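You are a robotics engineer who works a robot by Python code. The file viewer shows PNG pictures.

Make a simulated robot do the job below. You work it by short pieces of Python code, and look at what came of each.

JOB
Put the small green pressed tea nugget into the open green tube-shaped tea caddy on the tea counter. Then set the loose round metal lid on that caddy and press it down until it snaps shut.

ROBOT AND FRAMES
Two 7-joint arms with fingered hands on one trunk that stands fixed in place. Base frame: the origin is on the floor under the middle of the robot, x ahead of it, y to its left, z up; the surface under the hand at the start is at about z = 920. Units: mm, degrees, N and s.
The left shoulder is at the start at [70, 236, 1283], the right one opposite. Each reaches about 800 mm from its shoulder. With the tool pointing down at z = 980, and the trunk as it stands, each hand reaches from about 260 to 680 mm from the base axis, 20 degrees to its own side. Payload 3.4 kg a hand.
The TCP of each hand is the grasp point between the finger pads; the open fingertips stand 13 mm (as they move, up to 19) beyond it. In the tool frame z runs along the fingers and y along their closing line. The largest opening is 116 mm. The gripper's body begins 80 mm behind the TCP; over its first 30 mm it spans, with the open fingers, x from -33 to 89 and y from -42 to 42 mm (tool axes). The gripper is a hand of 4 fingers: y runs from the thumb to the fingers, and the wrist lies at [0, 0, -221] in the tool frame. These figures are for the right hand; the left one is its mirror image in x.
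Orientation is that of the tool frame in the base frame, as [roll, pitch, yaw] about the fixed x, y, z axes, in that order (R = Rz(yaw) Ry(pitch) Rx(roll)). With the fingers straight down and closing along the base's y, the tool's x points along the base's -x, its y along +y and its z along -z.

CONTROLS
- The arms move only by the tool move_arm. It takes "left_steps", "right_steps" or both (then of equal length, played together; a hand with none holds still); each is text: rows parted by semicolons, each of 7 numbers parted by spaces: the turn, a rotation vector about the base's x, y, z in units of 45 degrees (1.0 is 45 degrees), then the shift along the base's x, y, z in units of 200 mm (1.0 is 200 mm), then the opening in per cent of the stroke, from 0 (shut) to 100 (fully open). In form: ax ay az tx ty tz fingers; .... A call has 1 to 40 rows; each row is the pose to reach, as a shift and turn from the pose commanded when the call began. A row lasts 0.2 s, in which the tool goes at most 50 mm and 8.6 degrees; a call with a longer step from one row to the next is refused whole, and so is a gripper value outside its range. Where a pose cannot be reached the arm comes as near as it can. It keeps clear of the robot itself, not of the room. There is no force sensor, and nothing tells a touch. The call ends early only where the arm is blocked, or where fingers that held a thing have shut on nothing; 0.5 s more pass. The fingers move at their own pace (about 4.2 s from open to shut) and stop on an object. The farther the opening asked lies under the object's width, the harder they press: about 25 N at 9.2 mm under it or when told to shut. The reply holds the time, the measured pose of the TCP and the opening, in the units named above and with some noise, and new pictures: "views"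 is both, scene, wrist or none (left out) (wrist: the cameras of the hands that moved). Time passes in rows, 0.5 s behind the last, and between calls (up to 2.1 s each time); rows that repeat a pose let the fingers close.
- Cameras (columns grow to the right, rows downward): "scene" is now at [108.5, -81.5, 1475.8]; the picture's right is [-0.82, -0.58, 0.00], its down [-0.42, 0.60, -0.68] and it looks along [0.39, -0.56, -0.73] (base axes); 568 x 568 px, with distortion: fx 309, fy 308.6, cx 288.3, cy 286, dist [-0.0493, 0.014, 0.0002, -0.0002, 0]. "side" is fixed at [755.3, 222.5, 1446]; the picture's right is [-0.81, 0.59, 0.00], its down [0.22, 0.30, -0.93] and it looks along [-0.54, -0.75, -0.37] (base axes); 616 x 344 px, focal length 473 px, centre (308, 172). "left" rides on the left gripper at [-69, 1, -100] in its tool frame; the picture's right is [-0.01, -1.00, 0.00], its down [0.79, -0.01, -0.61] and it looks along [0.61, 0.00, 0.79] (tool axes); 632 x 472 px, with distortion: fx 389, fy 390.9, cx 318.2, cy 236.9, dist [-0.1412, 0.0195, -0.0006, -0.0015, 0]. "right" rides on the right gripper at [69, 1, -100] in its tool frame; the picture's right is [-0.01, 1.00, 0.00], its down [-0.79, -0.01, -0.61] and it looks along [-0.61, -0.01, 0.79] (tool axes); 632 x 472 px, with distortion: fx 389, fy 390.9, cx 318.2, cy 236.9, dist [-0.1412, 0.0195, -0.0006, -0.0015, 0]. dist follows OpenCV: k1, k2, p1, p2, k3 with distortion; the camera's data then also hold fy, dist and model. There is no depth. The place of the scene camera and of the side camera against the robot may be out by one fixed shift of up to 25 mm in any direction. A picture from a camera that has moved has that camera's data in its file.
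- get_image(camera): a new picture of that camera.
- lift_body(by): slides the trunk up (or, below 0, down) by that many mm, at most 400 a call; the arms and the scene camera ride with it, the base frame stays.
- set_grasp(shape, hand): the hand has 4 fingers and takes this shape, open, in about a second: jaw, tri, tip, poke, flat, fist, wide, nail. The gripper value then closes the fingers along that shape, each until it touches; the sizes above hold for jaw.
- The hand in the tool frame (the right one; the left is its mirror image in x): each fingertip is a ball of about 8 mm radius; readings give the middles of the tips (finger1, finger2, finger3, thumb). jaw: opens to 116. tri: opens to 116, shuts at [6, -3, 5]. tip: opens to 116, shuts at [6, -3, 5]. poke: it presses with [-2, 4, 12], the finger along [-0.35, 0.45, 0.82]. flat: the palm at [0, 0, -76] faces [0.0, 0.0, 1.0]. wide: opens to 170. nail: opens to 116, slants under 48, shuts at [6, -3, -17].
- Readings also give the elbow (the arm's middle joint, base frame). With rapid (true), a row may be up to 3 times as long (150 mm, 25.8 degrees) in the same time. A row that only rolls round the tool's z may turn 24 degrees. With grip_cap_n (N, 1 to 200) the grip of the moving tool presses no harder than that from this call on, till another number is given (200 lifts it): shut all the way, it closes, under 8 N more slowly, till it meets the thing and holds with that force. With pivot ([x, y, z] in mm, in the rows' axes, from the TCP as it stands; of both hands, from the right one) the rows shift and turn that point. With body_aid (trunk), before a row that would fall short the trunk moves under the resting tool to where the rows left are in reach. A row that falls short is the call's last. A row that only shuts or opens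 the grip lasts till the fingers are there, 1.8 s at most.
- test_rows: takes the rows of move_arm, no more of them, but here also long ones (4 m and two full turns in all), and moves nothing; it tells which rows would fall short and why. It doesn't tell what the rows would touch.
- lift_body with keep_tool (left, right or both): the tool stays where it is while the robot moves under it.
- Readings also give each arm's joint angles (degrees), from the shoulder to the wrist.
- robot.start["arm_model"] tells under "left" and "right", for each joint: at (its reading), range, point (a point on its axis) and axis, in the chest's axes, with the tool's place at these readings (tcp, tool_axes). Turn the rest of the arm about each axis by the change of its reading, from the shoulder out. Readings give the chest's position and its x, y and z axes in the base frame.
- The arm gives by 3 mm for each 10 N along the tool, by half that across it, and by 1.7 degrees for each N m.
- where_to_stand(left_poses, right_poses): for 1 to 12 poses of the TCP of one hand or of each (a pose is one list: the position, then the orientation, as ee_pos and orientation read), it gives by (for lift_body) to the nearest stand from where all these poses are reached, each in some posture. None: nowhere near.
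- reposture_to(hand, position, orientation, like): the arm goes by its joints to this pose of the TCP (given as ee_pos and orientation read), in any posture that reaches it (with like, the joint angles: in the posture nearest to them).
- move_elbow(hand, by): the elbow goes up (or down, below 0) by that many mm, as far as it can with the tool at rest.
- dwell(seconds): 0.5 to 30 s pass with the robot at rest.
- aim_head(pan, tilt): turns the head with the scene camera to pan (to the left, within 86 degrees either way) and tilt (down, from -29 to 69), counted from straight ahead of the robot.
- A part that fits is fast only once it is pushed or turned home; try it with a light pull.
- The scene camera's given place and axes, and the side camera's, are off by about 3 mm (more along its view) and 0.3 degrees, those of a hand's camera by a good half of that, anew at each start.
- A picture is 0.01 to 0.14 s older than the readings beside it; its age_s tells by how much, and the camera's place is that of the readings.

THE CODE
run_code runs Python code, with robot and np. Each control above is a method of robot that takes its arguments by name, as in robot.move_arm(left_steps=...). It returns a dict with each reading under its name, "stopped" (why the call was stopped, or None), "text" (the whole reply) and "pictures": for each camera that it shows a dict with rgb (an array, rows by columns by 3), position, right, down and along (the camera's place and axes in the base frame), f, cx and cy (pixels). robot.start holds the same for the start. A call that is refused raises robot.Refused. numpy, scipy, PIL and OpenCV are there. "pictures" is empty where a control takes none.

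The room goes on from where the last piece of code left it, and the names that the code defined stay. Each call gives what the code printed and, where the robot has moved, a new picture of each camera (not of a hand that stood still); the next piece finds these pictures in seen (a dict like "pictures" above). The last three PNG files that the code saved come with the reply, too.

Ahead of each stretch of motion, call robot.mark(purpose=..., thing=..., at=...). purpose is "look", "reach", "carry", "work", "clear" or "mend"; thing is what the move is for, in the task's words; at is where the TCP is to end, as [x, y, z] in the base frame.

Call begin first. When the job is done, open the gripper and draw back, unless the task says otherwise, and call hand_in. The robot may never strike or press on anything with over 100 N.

Request:
begin()

```text
The code runs in /workdir/runs/start0.
time_s: 0.0
left_ee_pos: [406.9, -68.0, 1287.4]
left_orientation: [180.0, -0.1, -179.9]
left_opening: 115.8
left_shape: jaw
left_fingertips: [[-18.8, 66.3, 4.9], [19.2, 65.8, 4.4], [19.4, -65.9, 5.3], [-18.4, -65.7, 5.5]]
left_joint angles: [125.3, 0.5, -91.4, 70.8, -56.0, 100.0, -17.1]
left_elbow: [296.7, 210.8, 1441.6]
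right_ee_pos: [309.6, -345.3, 1252.8]
right_orientation: [179.9, -0.1, 179.9]
right_opening: 115.8
right_shape: jaw
right_fingertips: [[19.6, 65.8, 4.2], [-18.8, 66.4, 4.6], [-18.5, -65.9, 5.3], [18.8, -66.0, 5.2]]
right_joint angles: [23.9, 111.7, 6.8, 123.5, -54.9, 103.4, 124.4]
right_elbow: [54.6, -489.3, 1390.1]
trunk travel left (down, up): [-789.0, 151.0]
chest position: [2.6, -1.9, 1283.4]
chest axes: [[1.0, -0.0002, -0.002], [0.0002, 1.0, 0.0016], [0.002, -0.0016, 1.0]]
head pan, tilt: [-54.9, 47.0]
at 0 s; pictures: scene, right, left, side
```

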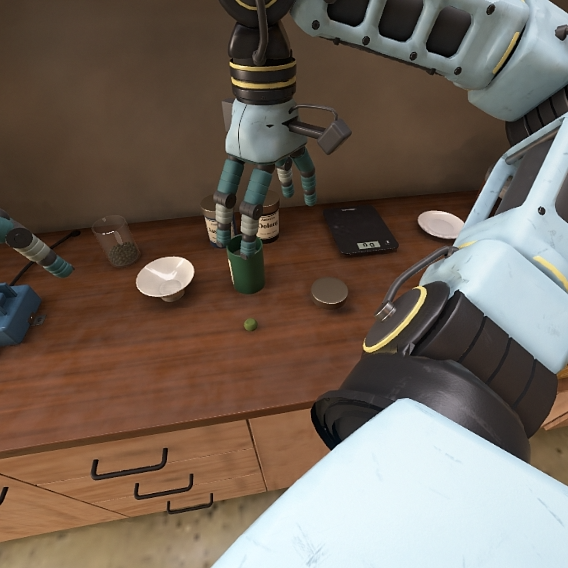

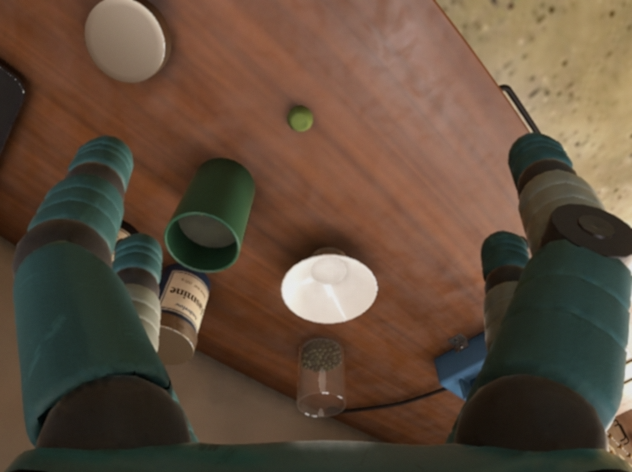

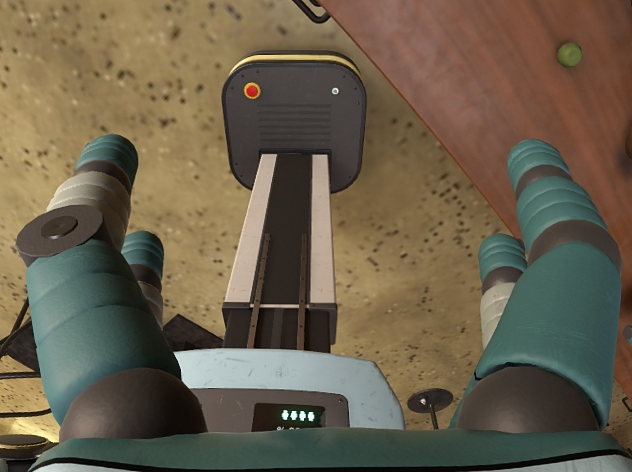

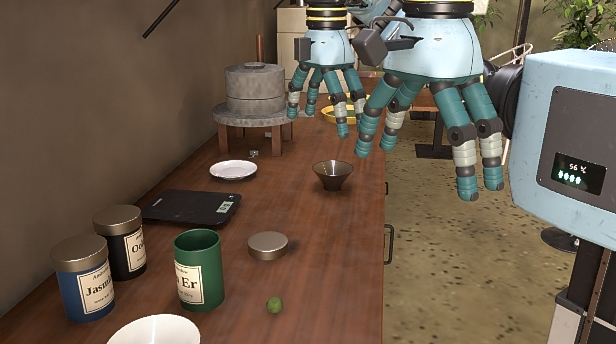

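```python
import cv2, json
from PIL import Image
s=robot.start
for k,v in s.items():
    if k not in('pictures','text'): print(k, v)
for n,p in s['pictures'].items():
    print(n,{k:(v if k!='rgb' else v.shape) for k,v in p.items()})
P0=s['pictures']
def crop(p,box,name,sc=6):
    im=Image.fromarray(np.asarray(p['rgb']).astype(np.uint8)).crop(box)
    im=im.resize((im.width*sc,im.height*sc),Image.BICUBIC); im.save(name)
crop(P0['scene'],(200,200,370,350),'a.png')
crop(P0['right'],(70,0,340,290),'b.png',4)
crop(P0['side'],(150,210,310,330),'c.png')
```

```text
stopped None
time_s 0.0
left_ee_pos [406.9, -68.0, 1287.4]
left_orientation [180.0, -0.1, -179.9]
left_opening 115.8
left_shape jaw
left_fingertips [[-18.8, 66.3, 4.9], [19.2, 65.8, 4.4], [19.4, -65.9, 5.3], [-18.4, -65.7, 5.5]]
left_joint angles [125.3, 0.5, -91.4, 70.8, -56.0, 100.0, -17.1]
left_elbow [296.7, 210.8, 1441.6]
right_ee_pos [309.6, -345.3, 1252.8]
right_orientation [179.9, -0.1, 179.9]
right_opening 115.8
right_shape jaw
right_fingertips [[19.6, 65.8, 4.2], [-18.8, 66.4, 4.6], [-18.5, -65.9, 5.3], [18.8, -66.0, 5.2]]
right_joint angles [23.9, 111.7, 6.8, 123.5, -54.9, 103.4, 124.4]
right_elbow [54.6, -489.3, 1390.1]
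trunk travel left (down, up) [-789.0, 151.0]
chest position [2.6, -1.9, 1283.4]
chest axes [[1.0, -0.0002, -0.002], [0.0002, 1.0, 0.0016], [0.002, -0.0016, 1.0]]
head pan, tilt [-54.9, 47.0]
arm_model {'left': {'at': [125.32, 0.54, -91.45, 70.76, -56.02, 100.05, -17.07], 'range': [[-66.0, 170.0], [-23.0, 147.0], [-147.0, 147.0], [2.0, 144.0], [-164.0, 164.0], [-115.0, 115.0], [-172.0, 172.0]], 'point': [[67.5, 171.3, -0.1], [67.5, 238.2, -0.2], [134.3, 239.0, 47.4], [291.0, 212.4, 158.0], [340.9, 130.8, 191.1], [400.7, -63.3, 227.9], [400.9, -63.5, 172.9]], 'axis': [[0.0, -1.0, 0.0016], [-0.5797, 0.0013, 0.8148], [-0.8148, -0.0105, -0.5797], [0.5793, 0.0239, -0.8147], [-0.2896, 0.9404, -0.1783], [0.9556, 0.2947, 0.0022], [-0.0032, 0.003, 1.0]], 'slides': [False, False, False, False, False, False, False], 'tcp': [401.4, -64.0, 6.5], 'tool_axes': [[-1.0, -0.0013, -0.0032], [-0.0013, 1.0, -0.003], [0.0032, -0.003, -1.0]]}, 'right': {'at': [23.9, 111.74, 6.81, 123.54, -54.9, 103.4, 124.42], 'range': [[-66.0, 170.0], [-23.0, 147.0], [-147.0, 147.0], [2.0, 144.0], [-164.0, 164.0], [-115.0, 115.0], [-172.0, 172.0]], 'point': [[67.5, -167.1, 0.5], [67.5, -234.0, 0.6], [55.1, -310.2, 28.5], [51.0, -486.6, 108.0], [138.9, -454.6, 146.8], [304.4, -341.1, 194.8], [304.6, -341.2, 139.8]], 'axis': [[0.0, -1.0, 0.0016], [-0.9134, -0.0007, -0.407], [-0.1508, -0.9283, 0.3399], [-0.4837, 0.3691, 0.7936], [0.8019, 0.5502, 0.2328], [-0.5651, 0.825, -0.0035], [0.0029, -0.0023, -1.0]], 'slides': [False, False, False, False, False, False, False], 'tcp': [305.0, -341.6, -26.6], 'tool_axes': [[-1.0, 0.0002, -0.0029], [0.0002, 1.0, -0.0023], [0.0029, -0.0023, -1.0]]}}
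scene {'position': array([ 108.5,  -81.5, 1475.8]), 'right': array([-8.180e-01, -5.752e-01,  7.000e-04]), 'down': array([-0.4218,  0.5991, -0.6806]), 'along': array([ 0.391 , -0.557 , -0.7327]), 'f': 309.0, 'cx': 288.3, 'cy': 286.0, 'fy': 308.6, 'dist': array([-0.0493,  0.014 ,  0.0002, -0.0002,  0.    ]), 'model': 'radial', 'age_s': 0.044, 'rgb': (568, 568, 3)}
right {'position': array([ 241.2, -345. , 1354.3]), 'right': array([0.0095, 1.    , 0.001 ]), 'down': array([ 0.7951, -0.0081,  0.6065]), 'along': array([ 0.6064, -0.005 , -0.7951]), 'f': 389.0, 'cx': 318.2, 'cy': 236.9, 'fy': 390.9, 'dist': array([-0.1412,  0.0195, -0.0006, -0.0015,  0.    ]), 'model': 'radial', 'age_s': 0.026, 'rgb': (472, 632, 3)}
left {'position': array([ 474.9,  -68.2, 1388.2]), 'right': array([ 1.060e-02, -9.999e-01, -1.000e-04]), 'down': array([-0.7945, -0.0085,  0.6072]), 'along': array([-0.6072, -0.0064, -0.7946]), 'f': 389.0, 'cx': 318.2, 'cy': 236.9, 'fy': 390.9, 'dist': array([-0.1412,  0.0195, -0.0006, -0.0015,  0.    ]), 'model': 'radial', 'age_s': 0.046, 'rgb': (472, 632, 3)}
side {'position': array([ 755.3,  222.5, 1446. ]), 'right': array([-0.8102,  0.5861,  0.    ]), 'down': array([ 0.2167,  0.2996, -0.9291]), 'along': array([-0.5446, -0.7528, -0.3697]), 'f': 472.6, 'cx': 308.0, 'cy': 172.0, 'age_s': 0.083, 'rgb': (344, 616, 3)}
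at 0 s; pictures: a.png, b.png, c.png
```

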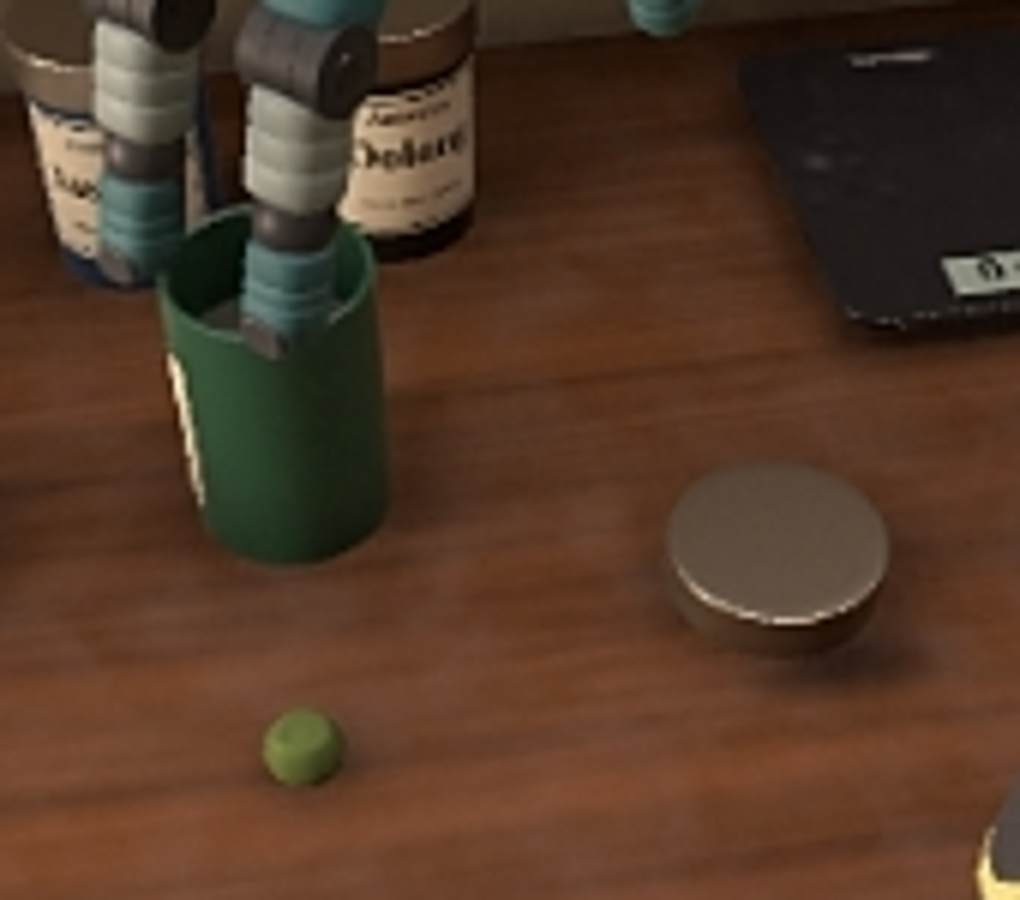

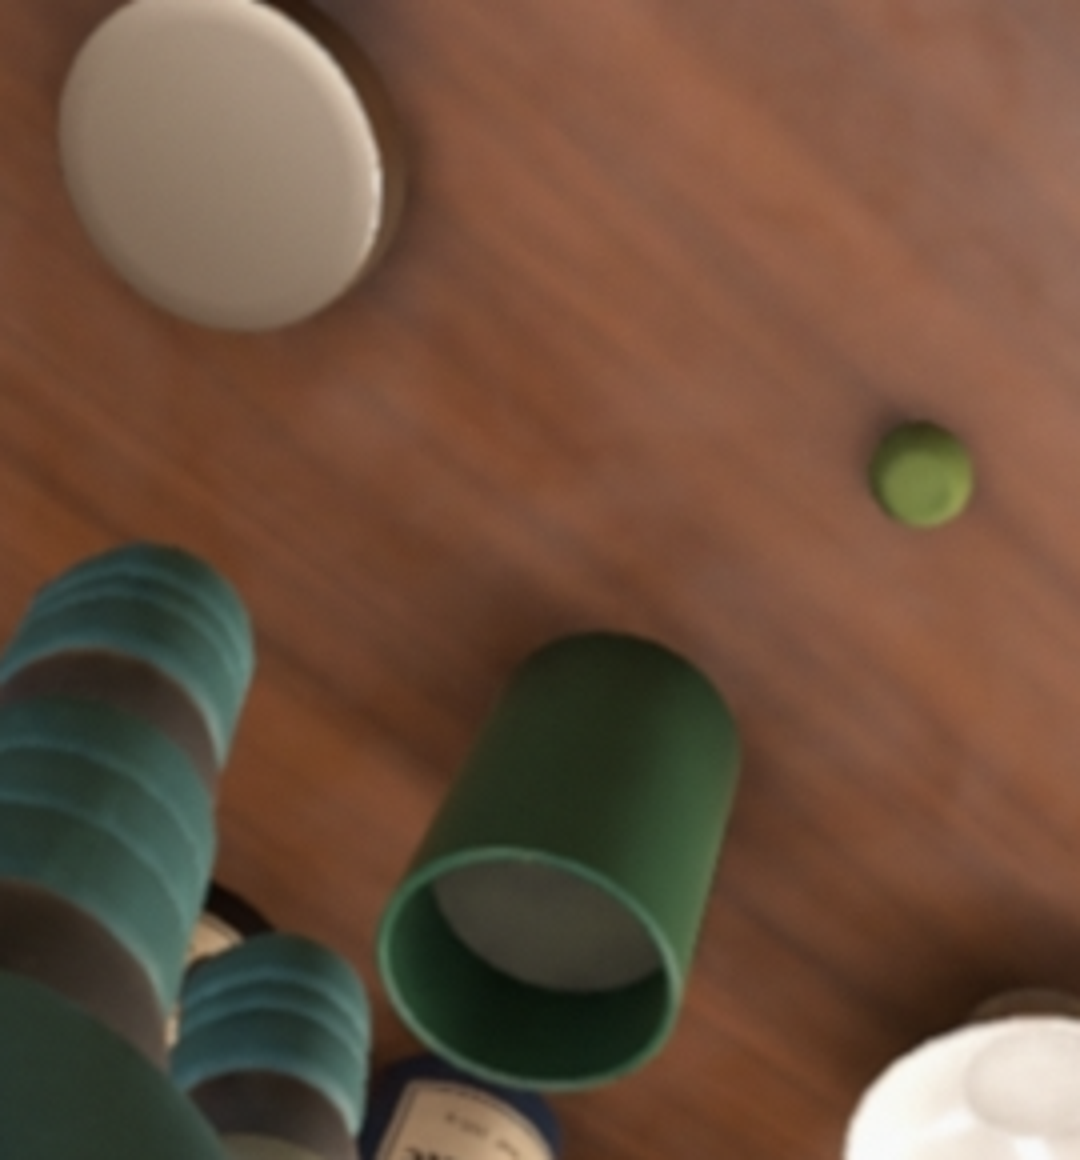

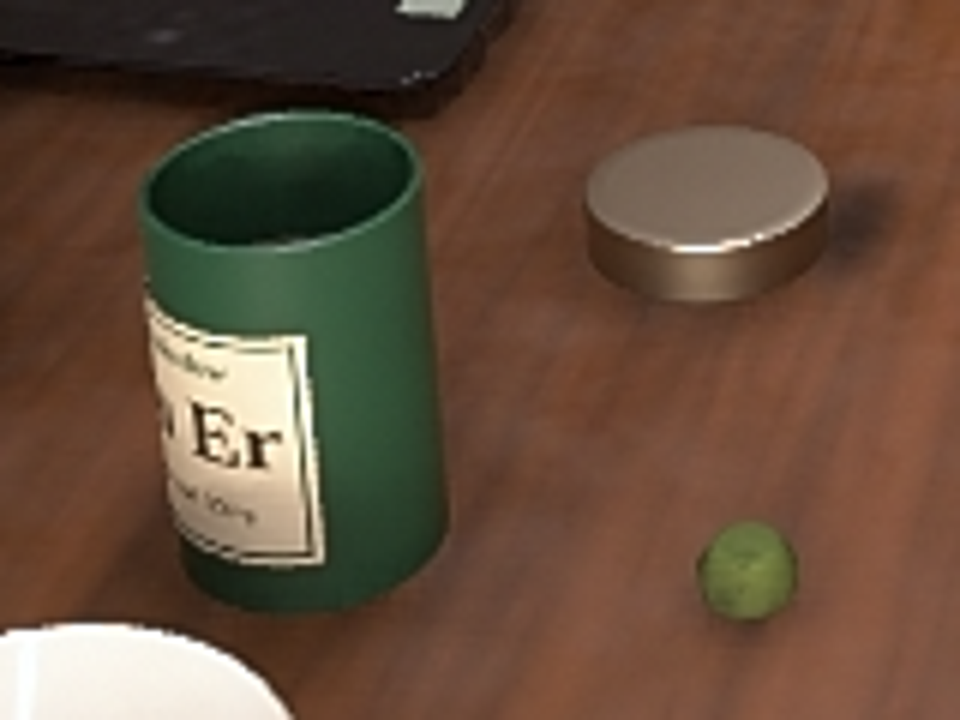

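```python
from scipy.optimize import least_squares
from scipy.spatial.transform import Rotation as Rot
def K(p): return np.array([[p['f'],0,p['cx']],[0,p.get('fy',p['f']),p['cy']],[0,0,1.]])
def D(p): return np.array(p.get('dist',np.zeros(5)),float)
def RC(p): return np.array([p['right'],p['down'],p['along']],float)
def ray(p,uv):
    x=cv2.undistortPointsIter(np.array([[uv]],float),K(p),D(p),None,None,(cv2.TERM_CRITERIA_COUNT|cv2.TERM_CRITERIA_EPS,50,1e-9))[0,0]
    d=RC(p).T@np.array([x[0],x[1],1]); return np.array(p['position'],float),d/np.linalg.norm(d)
def proj(p,X):
    X=np.atleast_2d(X).astype(float)
    c=(X-p['position'])@RC(p).T
    return cv2.projectPoints(c,np.zeros(3),np.zeros(3),K(p),D(p))[0][:,0]
def onz(p,uv,z):
    o,d=ray(p,uv); return o+d*(z-o[2])/d[2]
def tri(obs):
    A=np.zeros((3,3));b=np.zeros(3);rs=[ray(p,uv) for p,uv in obs]
    for o,d in rs:
        M=np.eye(3)-np.outer(d,d);A+=M;b+=M@o
    X=np.linalg.solve(A,b)
    return X,[np.round(np.cross(d,np.cross(X-o,d)),1) for o,d in rs]
def cp(box,sc,x,y): return (box[0]+x/sc-0.5,box[1]+y/sc-0.5)
A=lambda x,y:cp((200,200),6,x,y);B=lambda x,y:cp((70,0),4,x,y);C=lambda x,y:cp((150,210),6,x,y)
o=[(P0['scene'],A(303,746)),(P0['right'],B(921,475)),(P0['side'],C(748,571)),(P0['left'],(569,54))]
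print(tri(o)); print(tri([o[1],o[3]])); print(tri([o[0],o[2]]))
for p,uv in o: print(onz(p,uv,931))
o=[(P0['scene'],A(778,542)),(P0['right'],B(221,160)),(P0['side'],C(707,188))]
print(tri(o))
for p,uv in o: print(onz(p,uv,940))
o=[(P0['scene'],A(268,272)),(P0['right'],B(531,967)),(P0['side'],C(282,182))]
print(tri(o))
for p,uv in o: print(onz(p,uv,1030))
crop(P0['left'],(520,0,632,200),'a.png',5)
```

```text
(array([ 401.42420637, -364.38925264,  925.99775457]), [array([-4.1, -5.2,  0.4]), array([2.2, 2.6, 0.7]), array([-2.1,  0.3,  1. ]), array([ 3.9,  2.2, -2.1])])
(array([ 397.76617107, -366.65468733,  928.3882238 ]), [array([-0.2,  0.2, -0.1]), array([ 0.2, -0.2,  0.1])])
(array([ 405.37276525, -359.60553332,  927.77187741]), [array([ 0.5, -1.1,  0.8]), array([-0.5,  1.1, -0.8])])
[ 402.64027383 -356.49861188  931.        ]
[ 397.0797663  -366.74029362  931.        ]
[ 407.53626395 -357.95975112  931.        ]
[ 397.98329774 -364.68215623  931.        ]
(array([ 307.78359436, -541.94126963,  935.90457522]), [array([-3.4, -3.3,  1.5]), array([ 4.1,  2.2, -0.4]), array([-0.7,  1.1, -1.1])])
[ 309.11475955 -533.88697709  940.        ]
[ 303.09923799 -542.36818109  940.        ]
[ 311.11995618 -538.56841212  940.        ]
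(array([ 493.22954563, -466.69264228, 1035.00424112]), [array([-3.3, -3.8,  0.4]), array([3. , 2.9, 1.2]), array([ 0.2,  0.9, -1.7])])
[ 500.52996051 -466.8274803  1030.        ]
[ 493.11500135 -471.08834161 1030.        ]
[ 488.73645191 -478.81282019 1030.        ]
at 0 s; pictures: a.png
```

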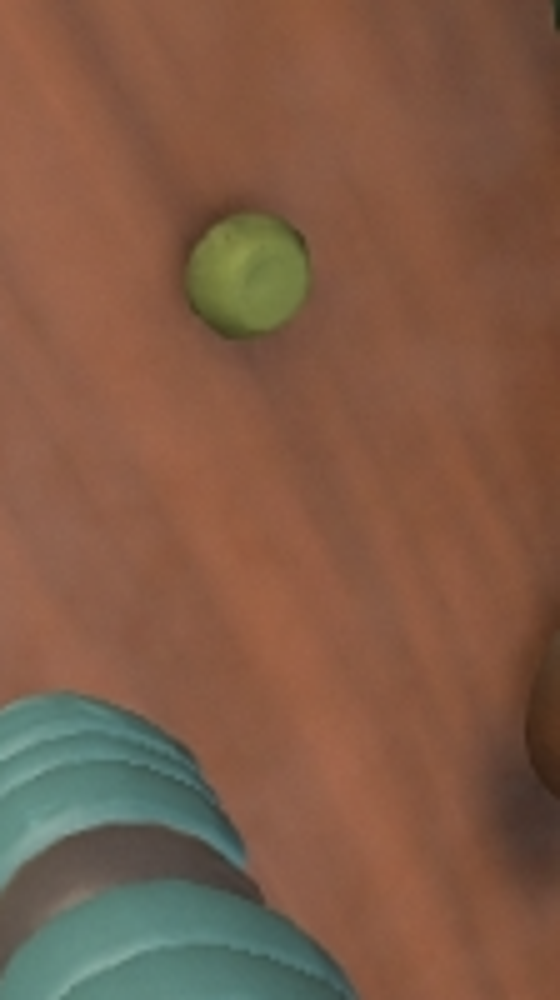

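```python
from scipy.ndimage import map_coordinates, gaussian_filter
def shifted(p,d):
    q=dict(p);q['position']=np.array(p['position'])+d;return q
off=np.array([-7.6,-7.0,0.6])
Ps={'scene':shifted(P0['scene'],off),'side':shifted(P0['side'],off),'right':P0['right']}
def circ(c,r,n=180,a0=0,a1=360):
    t=np.radians(np.linspace(a0,a1,n));return np.c_[c[0]+r*np.cos(t),c[1]+r*np.sin(t),np.full(n,c[2])]
def cres(p,pts,c,r):
    q=proj(p,circ(c,r,1440)); return [np.min(np.linalg.norm(q-np.array(u),axis=1)) for u in pts]
def fitc(obs,x0):
    f=lambda x:np.concatenate([[ (np.linalg.norm(onz(p,u,x[2])[:2]-x[:2])-x[3]) for u in pts] for p,pts in obs])
    r=least_squares(f,x0);return r.x.round(1),np.abs(r.fun).max().round(2)
rim=[(Ps['right'],[B(378,950),B(500,846),B(684,985),B(560,1090),B(430,1043),B(620,882),B(410,880),B(650,1058)]),
(Ps['side'],[C(138,200),C(310,110),C(425,170),C(250,254),C(190,140),C(380,224)]),
(Ps['scene'],[A(158,283),A(378,265),A(205,334),A(350,318),A(220,213)])]
print('rim',fitc(rim,[490,-470,1035,38]))
lid=[(Ps['right'],[B(59,130),B(383,190),B(245,331),B(120,265),B(335,65),B(100,25),B(340,289)]),
(Ps['side'],[C(585,195),C(829,183),C(715,126),C(700,251)]),
(Ps['scene'],[A(668,540),A(888,546),A(775,463),A(785,623)])]
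print('lid',fitc(lid,[303,-542,936,40]))
base=[(Ps['right'],[B(610,631),B(540,652),B(700,675),B(738,735)]),
(Ps['side'],[C(300,611),C(220,598),C(400,585),C(446,535)]),
(Ps['scene'],[A(290,563),A(230,548),A(360,540)])]
print('base',fitc(base,[490,-470,920,38]))
lb=[(Ps['side'],[C(710,303),C(620,282),C(800,277)]),
(Ps['scene'],[A(780,657),A(700,628),A(855,628)]),(Ps['right'],[B(405,170),B(365,58)])]
print('lidb',fitc(lb,[303,-542,920,40]))
```

```text
rim (array([ 486. , -467.4, 1041.4,   40.2]), np.float64(3.53))
lid (array([ 303.2, -542.2,  942.2,   42.7]), np.float64(2.88))
base (array([ 486.4, -467.1,  921.5,   38.4]), np.float64(1.77))
lidb (array([ 303. , -542.3,  921.5,   42.2]), np.float64(2.0))
at 0 s; pictures: none, as the robot has not moved
```

```python
print('jasmine top',onz(Ps['side'],(79,251),1041),'base front',onz(Ps['side'],(90,321),921))
print('oolong top',onz(Ps['side'],(117,215),1041),'base front',onz(Ps['side'],(127,280),921))
print('bowl',tri([(Ps['scene'],(165,276)),(Ps['right'],(329,288))]))
for z in (970,980,990,1000):
    print(z,np.linalg.norm(onz(Ps['right'],B(590,992),z)[:2]-[486,-467.3]),np.linalg.norm(onz(Ps['side'],C(290,238),z)[:2]-[486,-467.3]))
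cmd={'p':np.array(s['right_ee_pos'],float),'R':Rot.from_euler('xyz',s['right_orientation'],degrees=True),'g':100.}
def Rdown(turn): return Rot.from_euler('xyz',[180,0,180+turn],degrees=True)
def rows_of(poses):
    out=[]
    for p,R,g in poses:
        a=(R*cmd['R'].inv()).as_rotvec(degrees=True)/45; t=(np.array(p)-cmd['p'])/200
        out.append(' '.join('%.5f'%v for v in (*a,*t))+' %.2f'%g)
    return '; '.join(out)
def path(pts,R=None,g=None,step=38,n=None,ease=True,gspan=(0,1),rspan=(0,1)):
    """Bezier curve from the commanded pose through control points pts (last one is the end)."""
    R=R if R is not None else cmd['R']; g=cmd['g'] if g is None else g
    Pc=np.array([cmd['p']]+[np.array(q,float) for q in pts])
    from math import comb
    u=np.linspace(0,1,400);m=len(Pc)-1
    cur=sum(comb(m,i)*np.outer(u**i*(1-u)**(m-i),Pc[i]) for i in range(m+1))
    L=np.r_[0,np.cumsum(np.linalg.norm(np.diff(cur,axis=0),axis=1))]
    rv=(R*cmd['R'].inv()).as_rotvec(degrees=True)
    k=1.3 if ease else 1
    if n is None: n=int(max(1,np.ceil(k*L[-1]/step),np.ceil(k*np.linalg.norm(rv)/7.5/(rspan[1]-rspan[0]))))
    out=[]
    for i in range(1,n+1):
        t=i/n; e=0.4*t+0.6*(3*t*t-2*t**3) if ease else t
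        p=np.array([np.interp(e*L[-1],L,cur[:,j]) for j in range(3)]) if L[-1]>1e-6 else Pc[-1]
        fr=np.clip((e-rspan[0])/(rspan[1]-rspan[0]),0,1);fg=np.clip((t-gspan[0])/(gspan[1]-gspan[0]),0,1)
        out.append((p,Rot.from_rotvec(rv*fr,degrees=True)*cmd['R'],cmd['g']+(g-cmd['g'])*fg))
    return out
log=[]
def show(r):
    for k in ('stopped','time_s','right_ee_pos','right_orientation','right_opening','right_fingertips','right_joint angles','right_elbow'): print(k,r.get(k))
def run(poses,**kw):
    r=robot.move_arm(right_steps=rows_of(poses),**kw)
    cmd['p'],cmd['R'],cmd['g']=np.array(poses[-1][0],float),poses[-1][1],poses[-1][2]
    log.append(r);show(r);print('cmd',cmd['p'].round(1))
    if r['stopped']: print(r['text'])
    return r
RW=Rdown(-45)
t=robot.test_rows(right_steps=rows_of([((400,-370,1010),RW,50),((400,-370,936),RW,50),((400,-370,1080),RW,50),((488,-470,1080),RW,50),((488,-470,1030),RW,50),((303,-542,1080),RW,50),((303,-542,936),RW,50)]))
print(t['text'])
```

```text
jasmine top [ 658.24461254 -546.79560208 1041.        ] base front [ 666.35475554 -521.15253168  921.        ]
oolong top [ 571.39711038 -643.86556115 1041.        ] base front [ 580.83030993 -605.20466924  921.        ]
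bowl (array([ 620.8940407 , -333.34771455,  972.37727053]), [array([-0.1, -0. , -0.1]), array([0.1, 0. , 0.1])])
970 64.7161102944033 90.97068908347298
980 56.296990702552954 73.72185111899947
990 47.99231416915899 56.47446604924506
1000 39.873651739979536 39.23045018513247
every row is in reach
right fingertips at the last pose, as now bent (base frame): [[335.0, -481.0, 932.0], [362.0, -508.0, 932.0], [269.0, -601.0, 933.0], [242.0, -574.0, 933.0]]
at 0 s; pictures: scene, side
```

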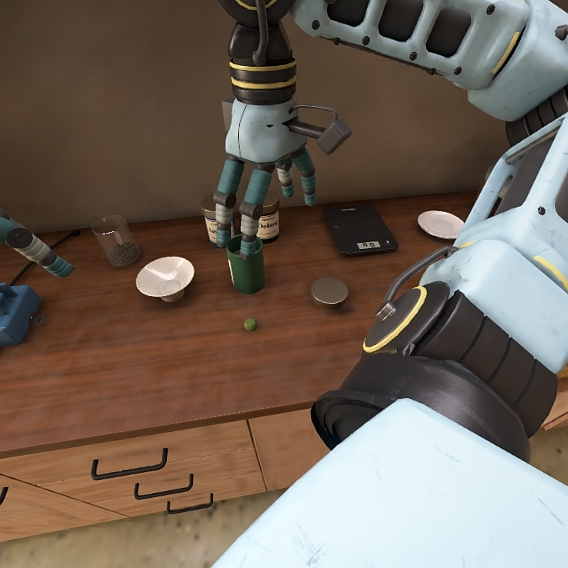

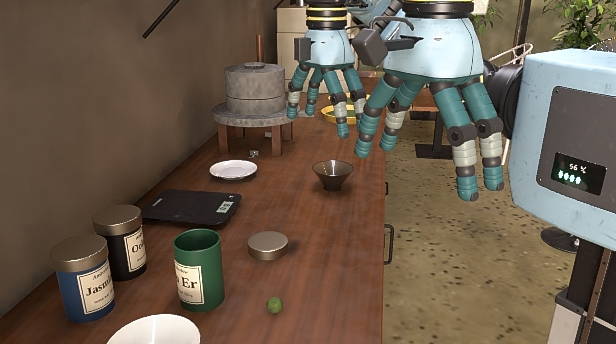

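```python
nug=np.array([397.8,-366.7,930])
tgt=nug-RW.apply([6,-3,0]); tgt[2]=985
robot.mark(purpose='reach',thing='small green pressed tea nugget',at=[float(tgt[0]),float(tgt[1]),936])
r=robot.set_grasp(shape='tri',hand='right');show(r)
r=run(path([[tgt[0]-10,tgt[1]+10,1150],tgt],R=RW,g=50),views='both')
P1=r['pictures']
```

```text
stopped None
time_s 0.9
right_ee_pos [309.8, -344.9, 1253.2]
right_orientation [179.9, -0.1, 179.9]
right_opening 115.8
right_fingertips [[19.6, 65.8, 4.2], [-18.8, 66.4, 4.6], [-18.5, -65.9, 5.3], [18.8, -66.0, 5.2]]
right_joint angles [23.7, 111.9, 7.0, 123.4, -54.8, 103.4, 124.4]
right_elbow [54.6, -489.3, 1390.1]
stopped None
time_s 4.2
right_ee_pos [403.1, -368.3, 987.4]
right_orientation [-179.9, 0.1, 135.0]
right_opening 57.2
right_fingertips [[18.8, 36.5, 5.0], [-19.5, 36.3, 5.0], [-19.7, -37.2, 4.9], [19.3, -37.0, 3.7]]
right_joint angles [-34.0, 118.3, 8.7, 114.5, -78.1, 55.4, 166.6]
right_elbow [168.4, -473.4, 1375.1]
cmd [ 404.2 -368.8  985. ]
at 4 s; pictures: scene, right, side
```

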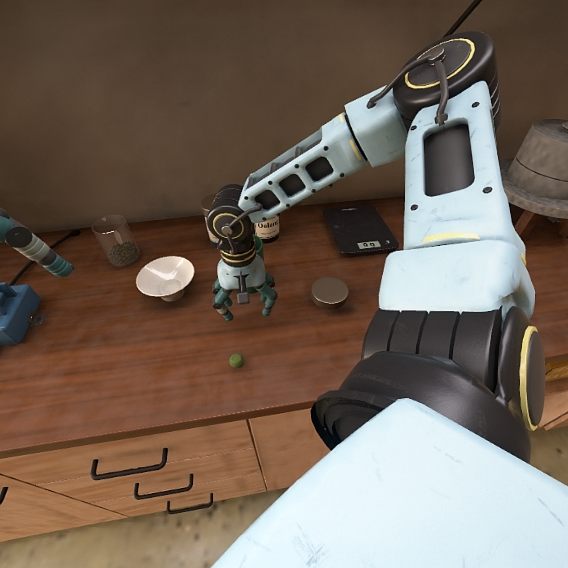

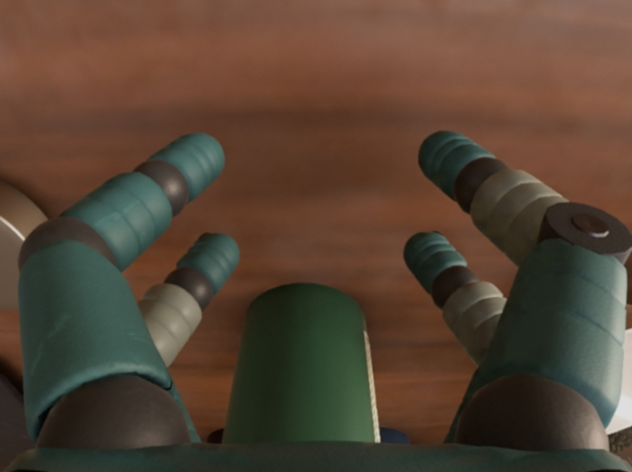

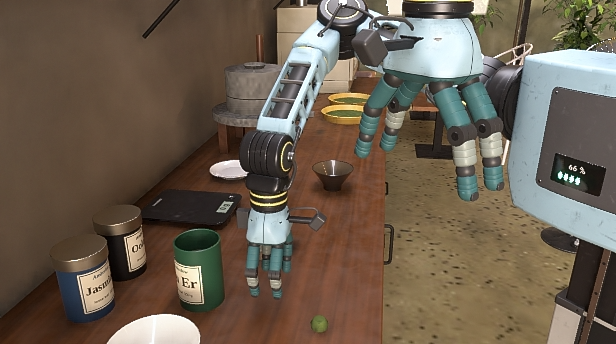

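```python
print(r['text'])
def green(p,box):
    im=np.asarray(p['rgb']).astype(float)[box[1]:box[3],box[0]:box[2]]
    m=(im[...,1]>im[...,0]*0.92)&(im[...,1]>im[...,2]*1.35)
    n,l,st,ce=cv2.connectedComponentsWithStats(m.astype(np.uint8))
    if n<2: return None
    i=1+np.argmax(st[1:,4]);return ce[i]+box[:2],st[i,2:]
print(green(P1['scene'],(200,335,280,400)),green(P1['side'],(295,300,380,344)))
print(green(seen['scene'],(200,335,280,400)),green(seen['side'],(295,300,380,344)))
Q={c:robot.get_image(camera=c) for c in ('scene','side','left')}
print(Q['scene'].keys(),Q['left']['text'])
Q={c:Q[c]['pictures'][c] for c in Q}
print(green(Q['scene'],(200,335,280,400)),green(Q['side'],(295,300,380,344)))
Image.fromarray(Q['left']['rgb']).save('a.png')
crop(Q['side'],(230,250,390,344),'b.png')
```

```text
time_s: 4.2
left_ee_pos: [406.6, -67.9, 1287.5]
left_orientation: [179.9, -0.2, -179.9]
left_opening: 115.8
left_shape: jaw
left_fingertips: [[-18.8, 66.3, 4.9], [19.2, 65.8, 4.4], [19.4, -65.9, 5.3], [-18.4, -65.7, 5.5]]
left_joint angles: [125.4, 0.5, -91.3, 70.7, -55.9, 100.3, -17.0]
left_elbow: [292.2, 209.0, 1438.3]
right_ee_pos: [403.1, -368.3, 987.4]
right_orientation: [-179.9, 0.1, 135.0]
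right_opening: 57.2
right_shape: tri
right_fingertips: [[18.8, 36.5, 5.0], [-19.5, 36.3, 5.0], [-19.7, -37.2, 4.9], [19.3, -37.0, 3.7]]
right_joint angles: [-34.0, 118.3, 8.7, 114.5, -78.1, 55.4, 166.6]
right_elbow: [168.4, -473.4, 1375.1]
right joints allow a turn about the tool's z of: [20.0, -340.0]
trunk travel left (down, up): [-789.0, 151.0]
chest position: [3.2, -2.3, 1281.6]
chest axes: [[1.0, 0.0, -0.0024], [0.0, 1.0, 0.0016], [0.0024, -0.0016, 1.0]]
head pan, tilt: [-54.9, 47.0]
Traceback (most recent call last):
  File "code6", line 9, in <module>
    print(green(P1['scene'],(200,335,280,400)),green(P1['side'],(295,300,380,344)))
                                                     ~~^^^^^^^^
KeyError: 'side'
at 4 s; pictures: none, as the robot has not moved
```

```python
S1=dict(seen)
print(list(S1))
print(green(P1['scene'],(200,335,280,400)))
Q={c:robot.get_image(camera=c) for c in ('scene','side','left')}
print(Q['scene'].keys(),Q['left']['text'])
Q={c:Q[c]['pictures'][c] for c in Q}
print(green(Q['scene'],(200,335,280,400)),green(Q['side'],(295,300,380,344)))
Image.fromarray(Q['left']['rgb']).save('a.png')
crop(Q['side'],(230,250,390,344),'b.png')
```

```text
['scene', 'right', 'left', 'side']
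(array([235.98529412, 360.08823529]), array([ 13,  13, 136], dtype=int32))
dict_keys(['stopped', 'text', 'taken', 'pictures']) taken
(array([235.99253731, 360.03731343]), array([ 13,  13, 134], dtype=int32)) (array([318.93269231, 323.51442308]), array([ 17,  16, 208], dtype=int32))
at 4 s; pictures: a.png, b.png
```

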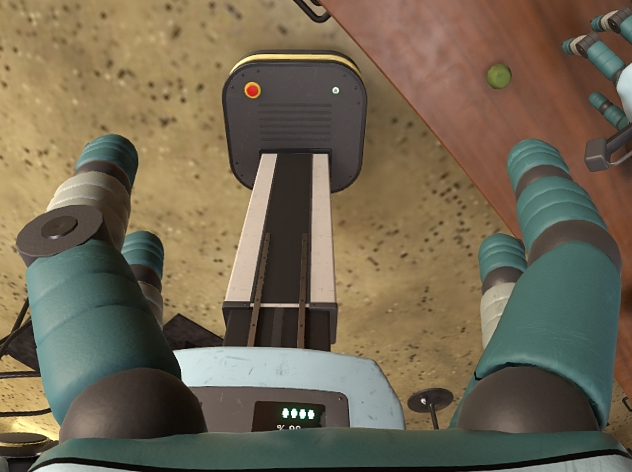

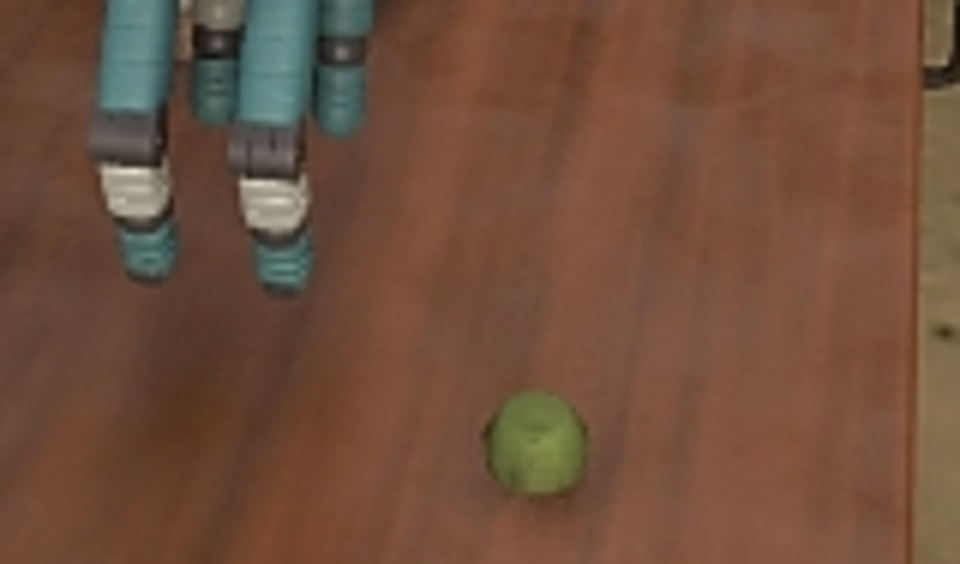

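```python
gl=green(Q['left'],(470,50,530,100));print(gl, green(P0['left'],(540,30,600,80)))
o=[(shifted(Q['scene'],off),(236,360)),(shifted(Q['side'],off),(319,323.4)),(Q['left'],tuple(gl[0]))]
print(tri(o))
for p,uv in o: print(onz(p,uv,930))
def overlay(p,curves,name,box=None,sc=2):
    im=np.asarray(p['rgb']).astype(np.uint8)
    box=box or (0,0,im.shape[1],im.shape[0])
    im=cv2.resize(im[box[1]:box[3],box[0]:box[2]],None,fx=sc,fy=sc,interpolation=cv2.INTER_CUBIC)
    for c in curves:
        for u in proj(p,c):
            x,y=(u-box[:2]+0.5)*sc
            if abs(x)<1e4 and abs(y)<1e4: cv2.circle(im,(int(x),int(y)),1,(255,0,255),-1)
    Image.fromarray(im).save(name)
cs=[circ([486.2,-467.2,921],38.5,90),circ([486.2,-467.2,1041],38.5,90),circ([303,-542.2,921],42.3,90),circ([303,-542.2,942],42.3,90)]
overlay(P1['right'],cs,'a.png')
overlay(shifted(Q['side'],off),cs,'b.png',(150,200,350,344),5)
crop(Q['left'],(470,50,530,105),'c.png',12)
```

```text
(array([498.64827586,  76.04597701]), array([ 24,  23, 435], dtype=int32)) (array([569.36651584,  54.66289593]), array([ 24,  24, 442], dtype=int32))
(array([ 363.78451762, -282.46099265,  928.29415334]), [array([ 0.5, -1.5,  0.8]), array([-0.6,  1. , -0.6]), array([ 0.1,  0.5, -0.2])])
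[ 362.0461273  -280.04190133  930.        ]
[ 365.25847487 -282.39539739  930.        ]
[ 364.05941362 -282.27226334  930.        ]
at 4 s; pictures: a.png, b.png, c.png
```

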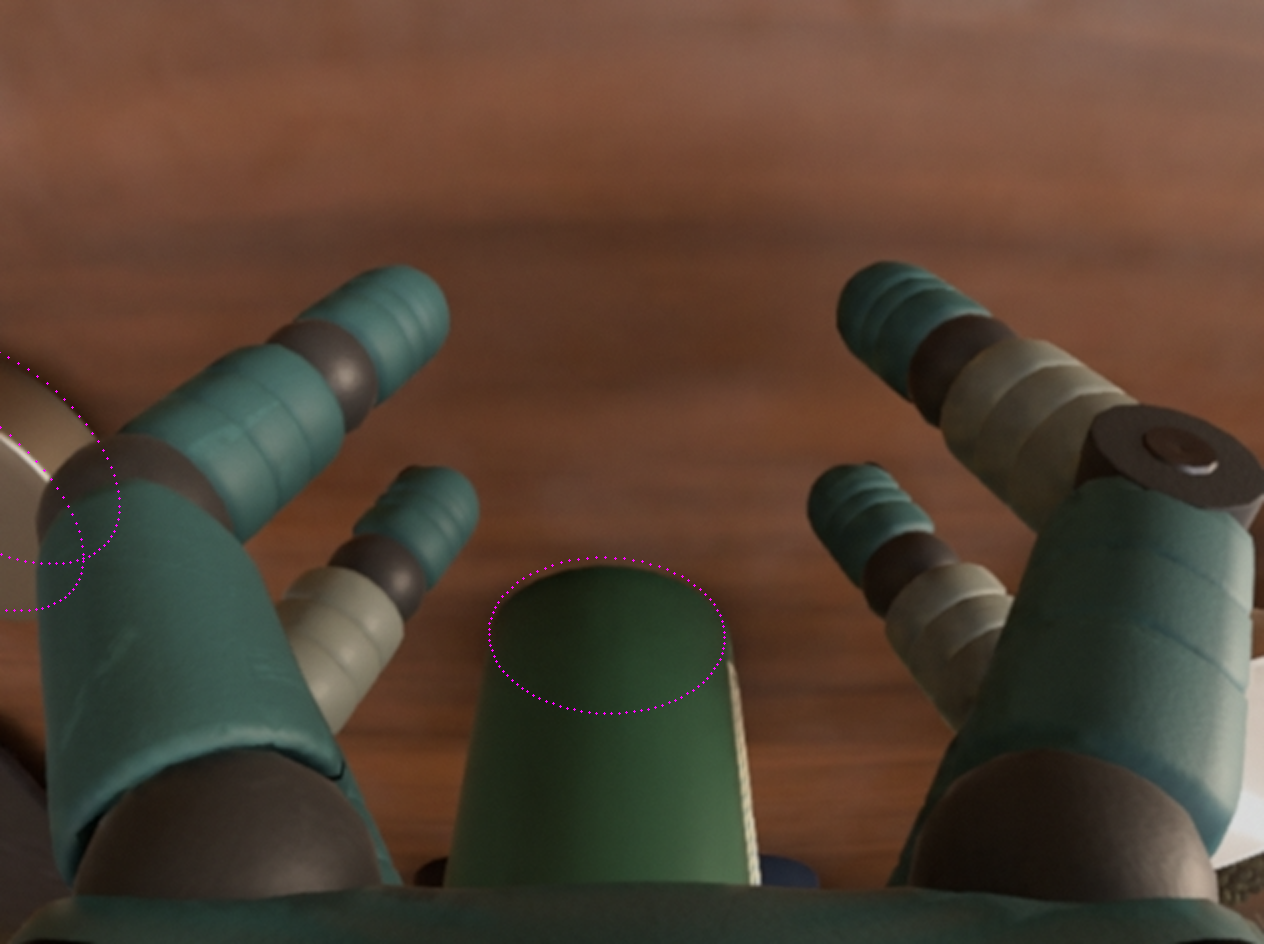

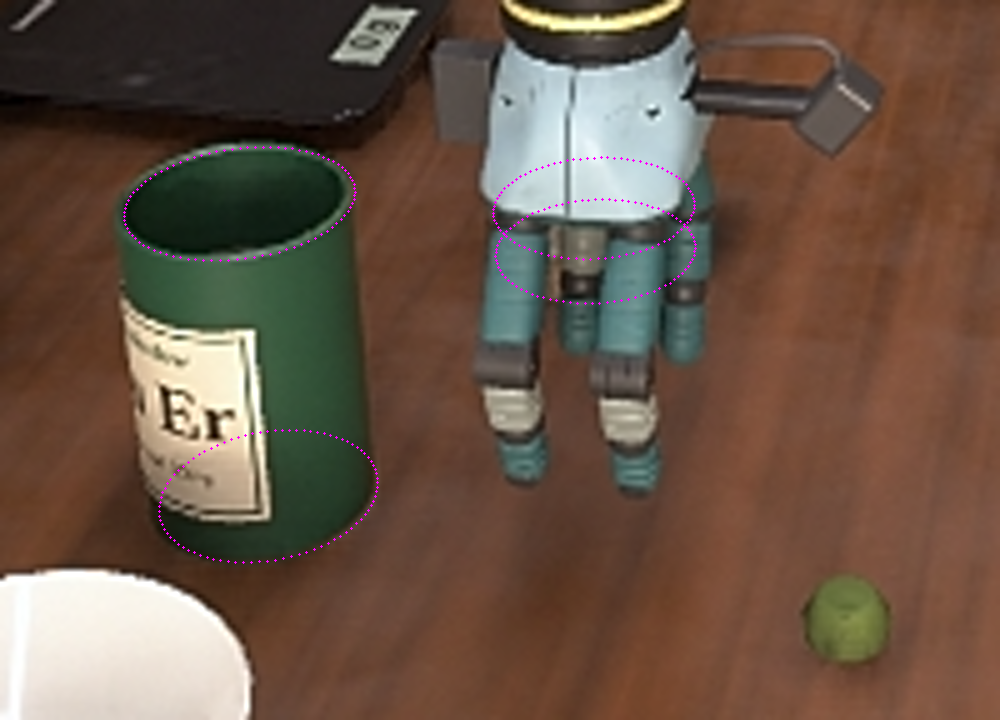

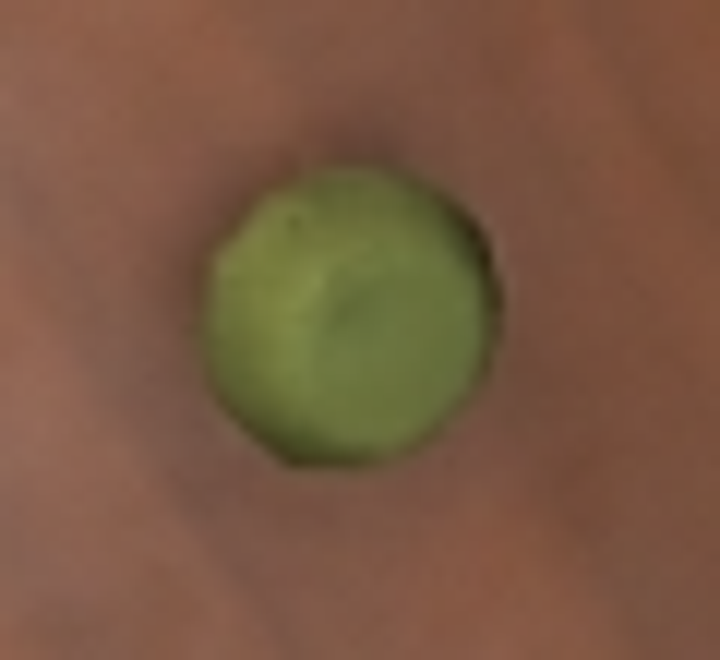

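```python
RW=Rdown(-33)
robot.mark(purpose='reach',thing='small green pressed tea nugget',at=[364,-282.5,935])
r=run(path([[370,-294,985],[364.5,-283,962]],R=RW,g=38,step=32),views='both')
P2=r['pictures']
crop(P2['right'],(200,40,440,280),'a.png',4)
```

```text
stopped None
time_s 5.8
right_ee_pos [361.9, -282.7, 963.4]
right_orientation [-179.9, 0.1, 146.9]
right_opening 43.9
right_fingertips [[18.8, 29.6, 4.5], [-19.0, 30.0, 5.2], [-18.5, -29.3, 5.2], [19.4, -30.0, 5.1]]
right_joint angles [-38.5, 146.9, 4.1, 127.4, -71.8, 29.8, 173.3]
right_elbow [237.2, -384.0, 1445.4]
cmd [ 364.5 -283.   962. ]
at 6 s; pictures: scene, right, side, a.png
```

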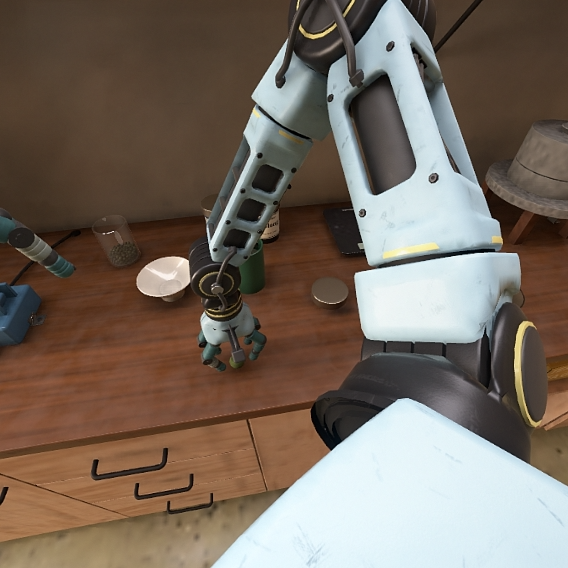

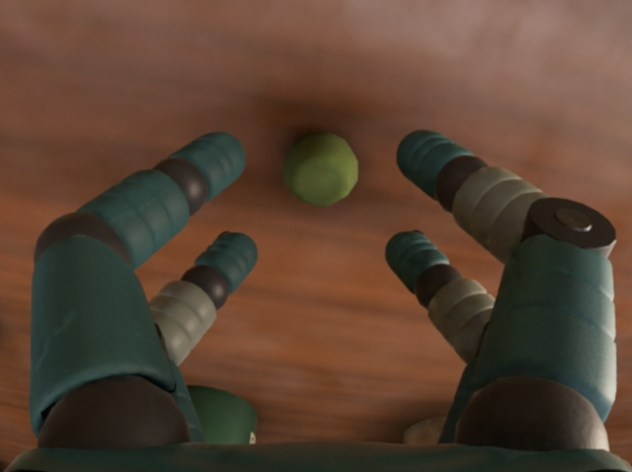

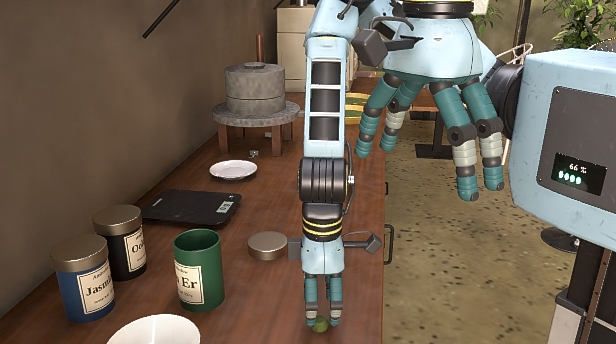

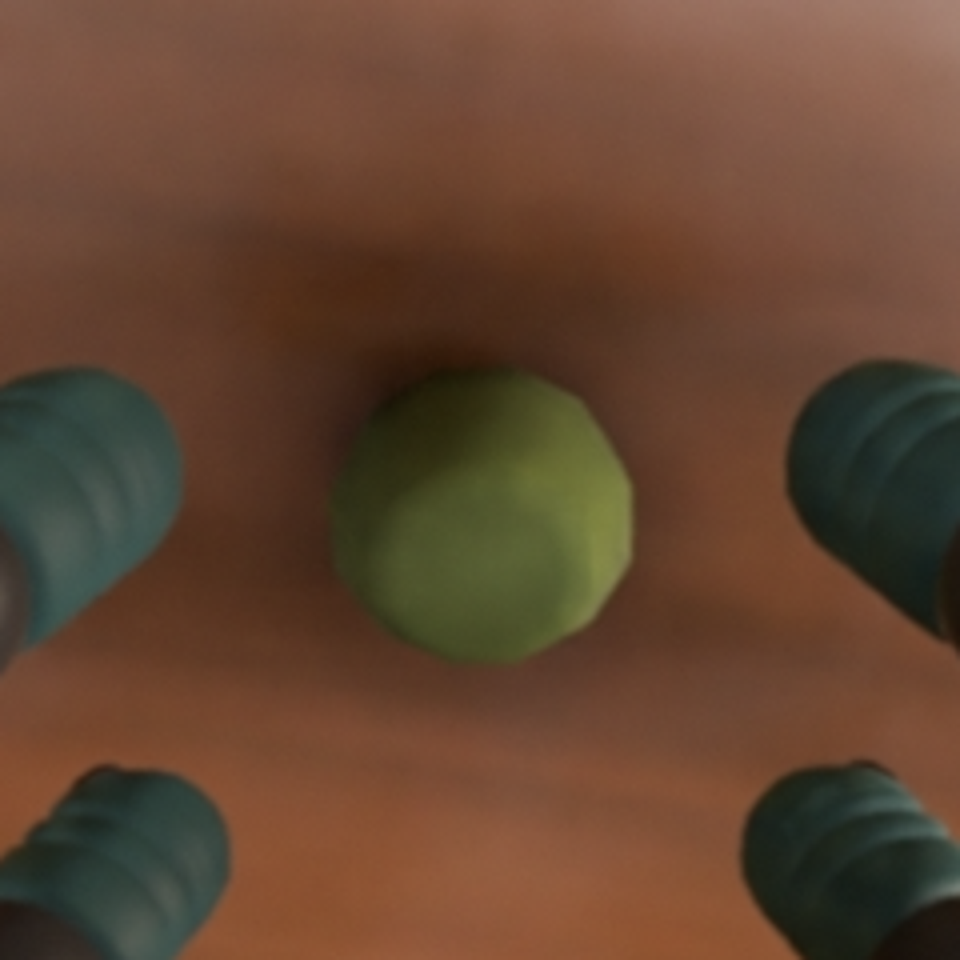

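```python
def tool(r): return np.array(r['right_ee_pos'],float),Rot.from_euler('xyz',r['right_orientation'],degrees=True)
tp,tR=tool(r)
u=cp((200,40),4,483,515)
X,e=tri([(P2['right'],u),(Q['left'],tuple(gl[0]))]);print(X,e)
X,e=tri([(P2['right'],u)]+o);print(X,e)
for z in (926,929,932):
    X=onz(P2['right'],u,z);print(X,tR.inv().apply(X-tp),np.linalg.norm(onz(P2['right'],cp((200,40),4,331,520),z)-onz(P2['right'],cp((200,40),4,635,520),z)))
def sph(p,c,rad,n=60):
    d=c-p['position'];d/=np.linalg.norm(d);a=np.cross(d,[0,0,1.]);a/=np.linalg.norm(a);b=np.cross(d,a);t=np.linspace(0,2*np.pi,n)
    return c+rad*(np.outer(np.cos(t),a)+np.outer(np.sin(t),b))
tips=tp+tR.apply(r['right_fingertips'])
overlay(P2['right'],[sph(P2['right'],c,8) for c in tips],'a.png',(170,100,470,300),4)
sd=shifted(seen['side'],off)
overlay(sd,[sph(sd,c,8) for c in tips],'b.png',(280,270,360,344),12)
print(r['text'])
print(robot.test_rows(right_steps=rows_of(path([[365,-283,933]],g=34,step=15)))['text'])
```

```text
[ 364.1400557  -282.03087734  930.37444701] [array([ 0. , -0.1,  0. ]), array([-0. ,  0.1, -0. ])]
[ 364.06883789 -282.24885886  928.79969499] [array([-0.6,  0.1, -0.3]), array([ 1. , -1.4,  1. ]), array([-0.6,  0.9, -0.4]), array([ 0.2,  0.5, -0.3])]
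[ 366.02430574 -283.20638609  926.        ] [-3.66626558  1.89336611 37.40320823] 30.35192932071375
[ 364.71492548 -282.35743607  929.        ] [-2.11099832  1.88425158 34.40050054] 29.696380091324706
[ 363.40554523 -281.50848604  932.        ] [-0.55573107  1.87513706 31.39779285] 29.040830861935632
time_s: 5.8
left_ee_pos: [406.0, -68.5, 1287.2]
left_orientation: [179.9, -0.2, -179.9]
left_opening: 115.8
left_shape: jaw
left_fingertips: [[-18.8, 66.3, 4.9], [19.2, 65.8, 4.4], [19.4, -65.9, 5.3], [-18.4, -65.7, 5.5]]
left_joint angles: [125.4, 0.3, -91.4, 70.7, -55.9, 100.2, -16.9]
left_elbow: [291.6, 207.8, 1441.7]
right_ee_pos: [361.9, -282.7, 963.4]
right_orientation: [-179.9, 0.1, 146.9]
right_opening: 43.9
right_shape: tri
right_fingertips: [[18.8, 29.6, 4.5], [-19.0, 30.0, 5.2], [-18.5, -29.3, 5.2], [19.4, -30.0, 5.1]]
right_joint angles: [-38.5, 146.9, 4.1, 127.4, -71.8, 29.8, 173.3]
right_elbow: [237.2, -384.0, 1445.4]
right joints allow a turn about the tool's z of: [0.0, -350.0]
trunk travel left (down, up): [-789.0, 151.0]
chest position: [4.4, -1.8, 1282.7]
chest axes: [[1.0, -0.0001, -0.0026], [0.0001, 1.0, 0.0016], [0.0026, -0.0016, 1.0]]
head pan, tilt: [-54.9, 47.0]
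right hand would fall short: row 3 (row 3: joint 2, 7 at its end (1 is at the shoulder); short by 10.0 mm and 1.0 degrees; another posture of the arm reaches the last pose; with body_aid the robot looks for a place from which the rows are in reach)
right fingertips at the last pose, as now bent (base frame): [[364.0, -247.0, 929.0], [396.0, -267.0, 929.0], [364.0, -318.0, 930.0], [332.0, -297.0, 929.0]]
at 6 s; pictures: scene, side, a.png, b.png
```

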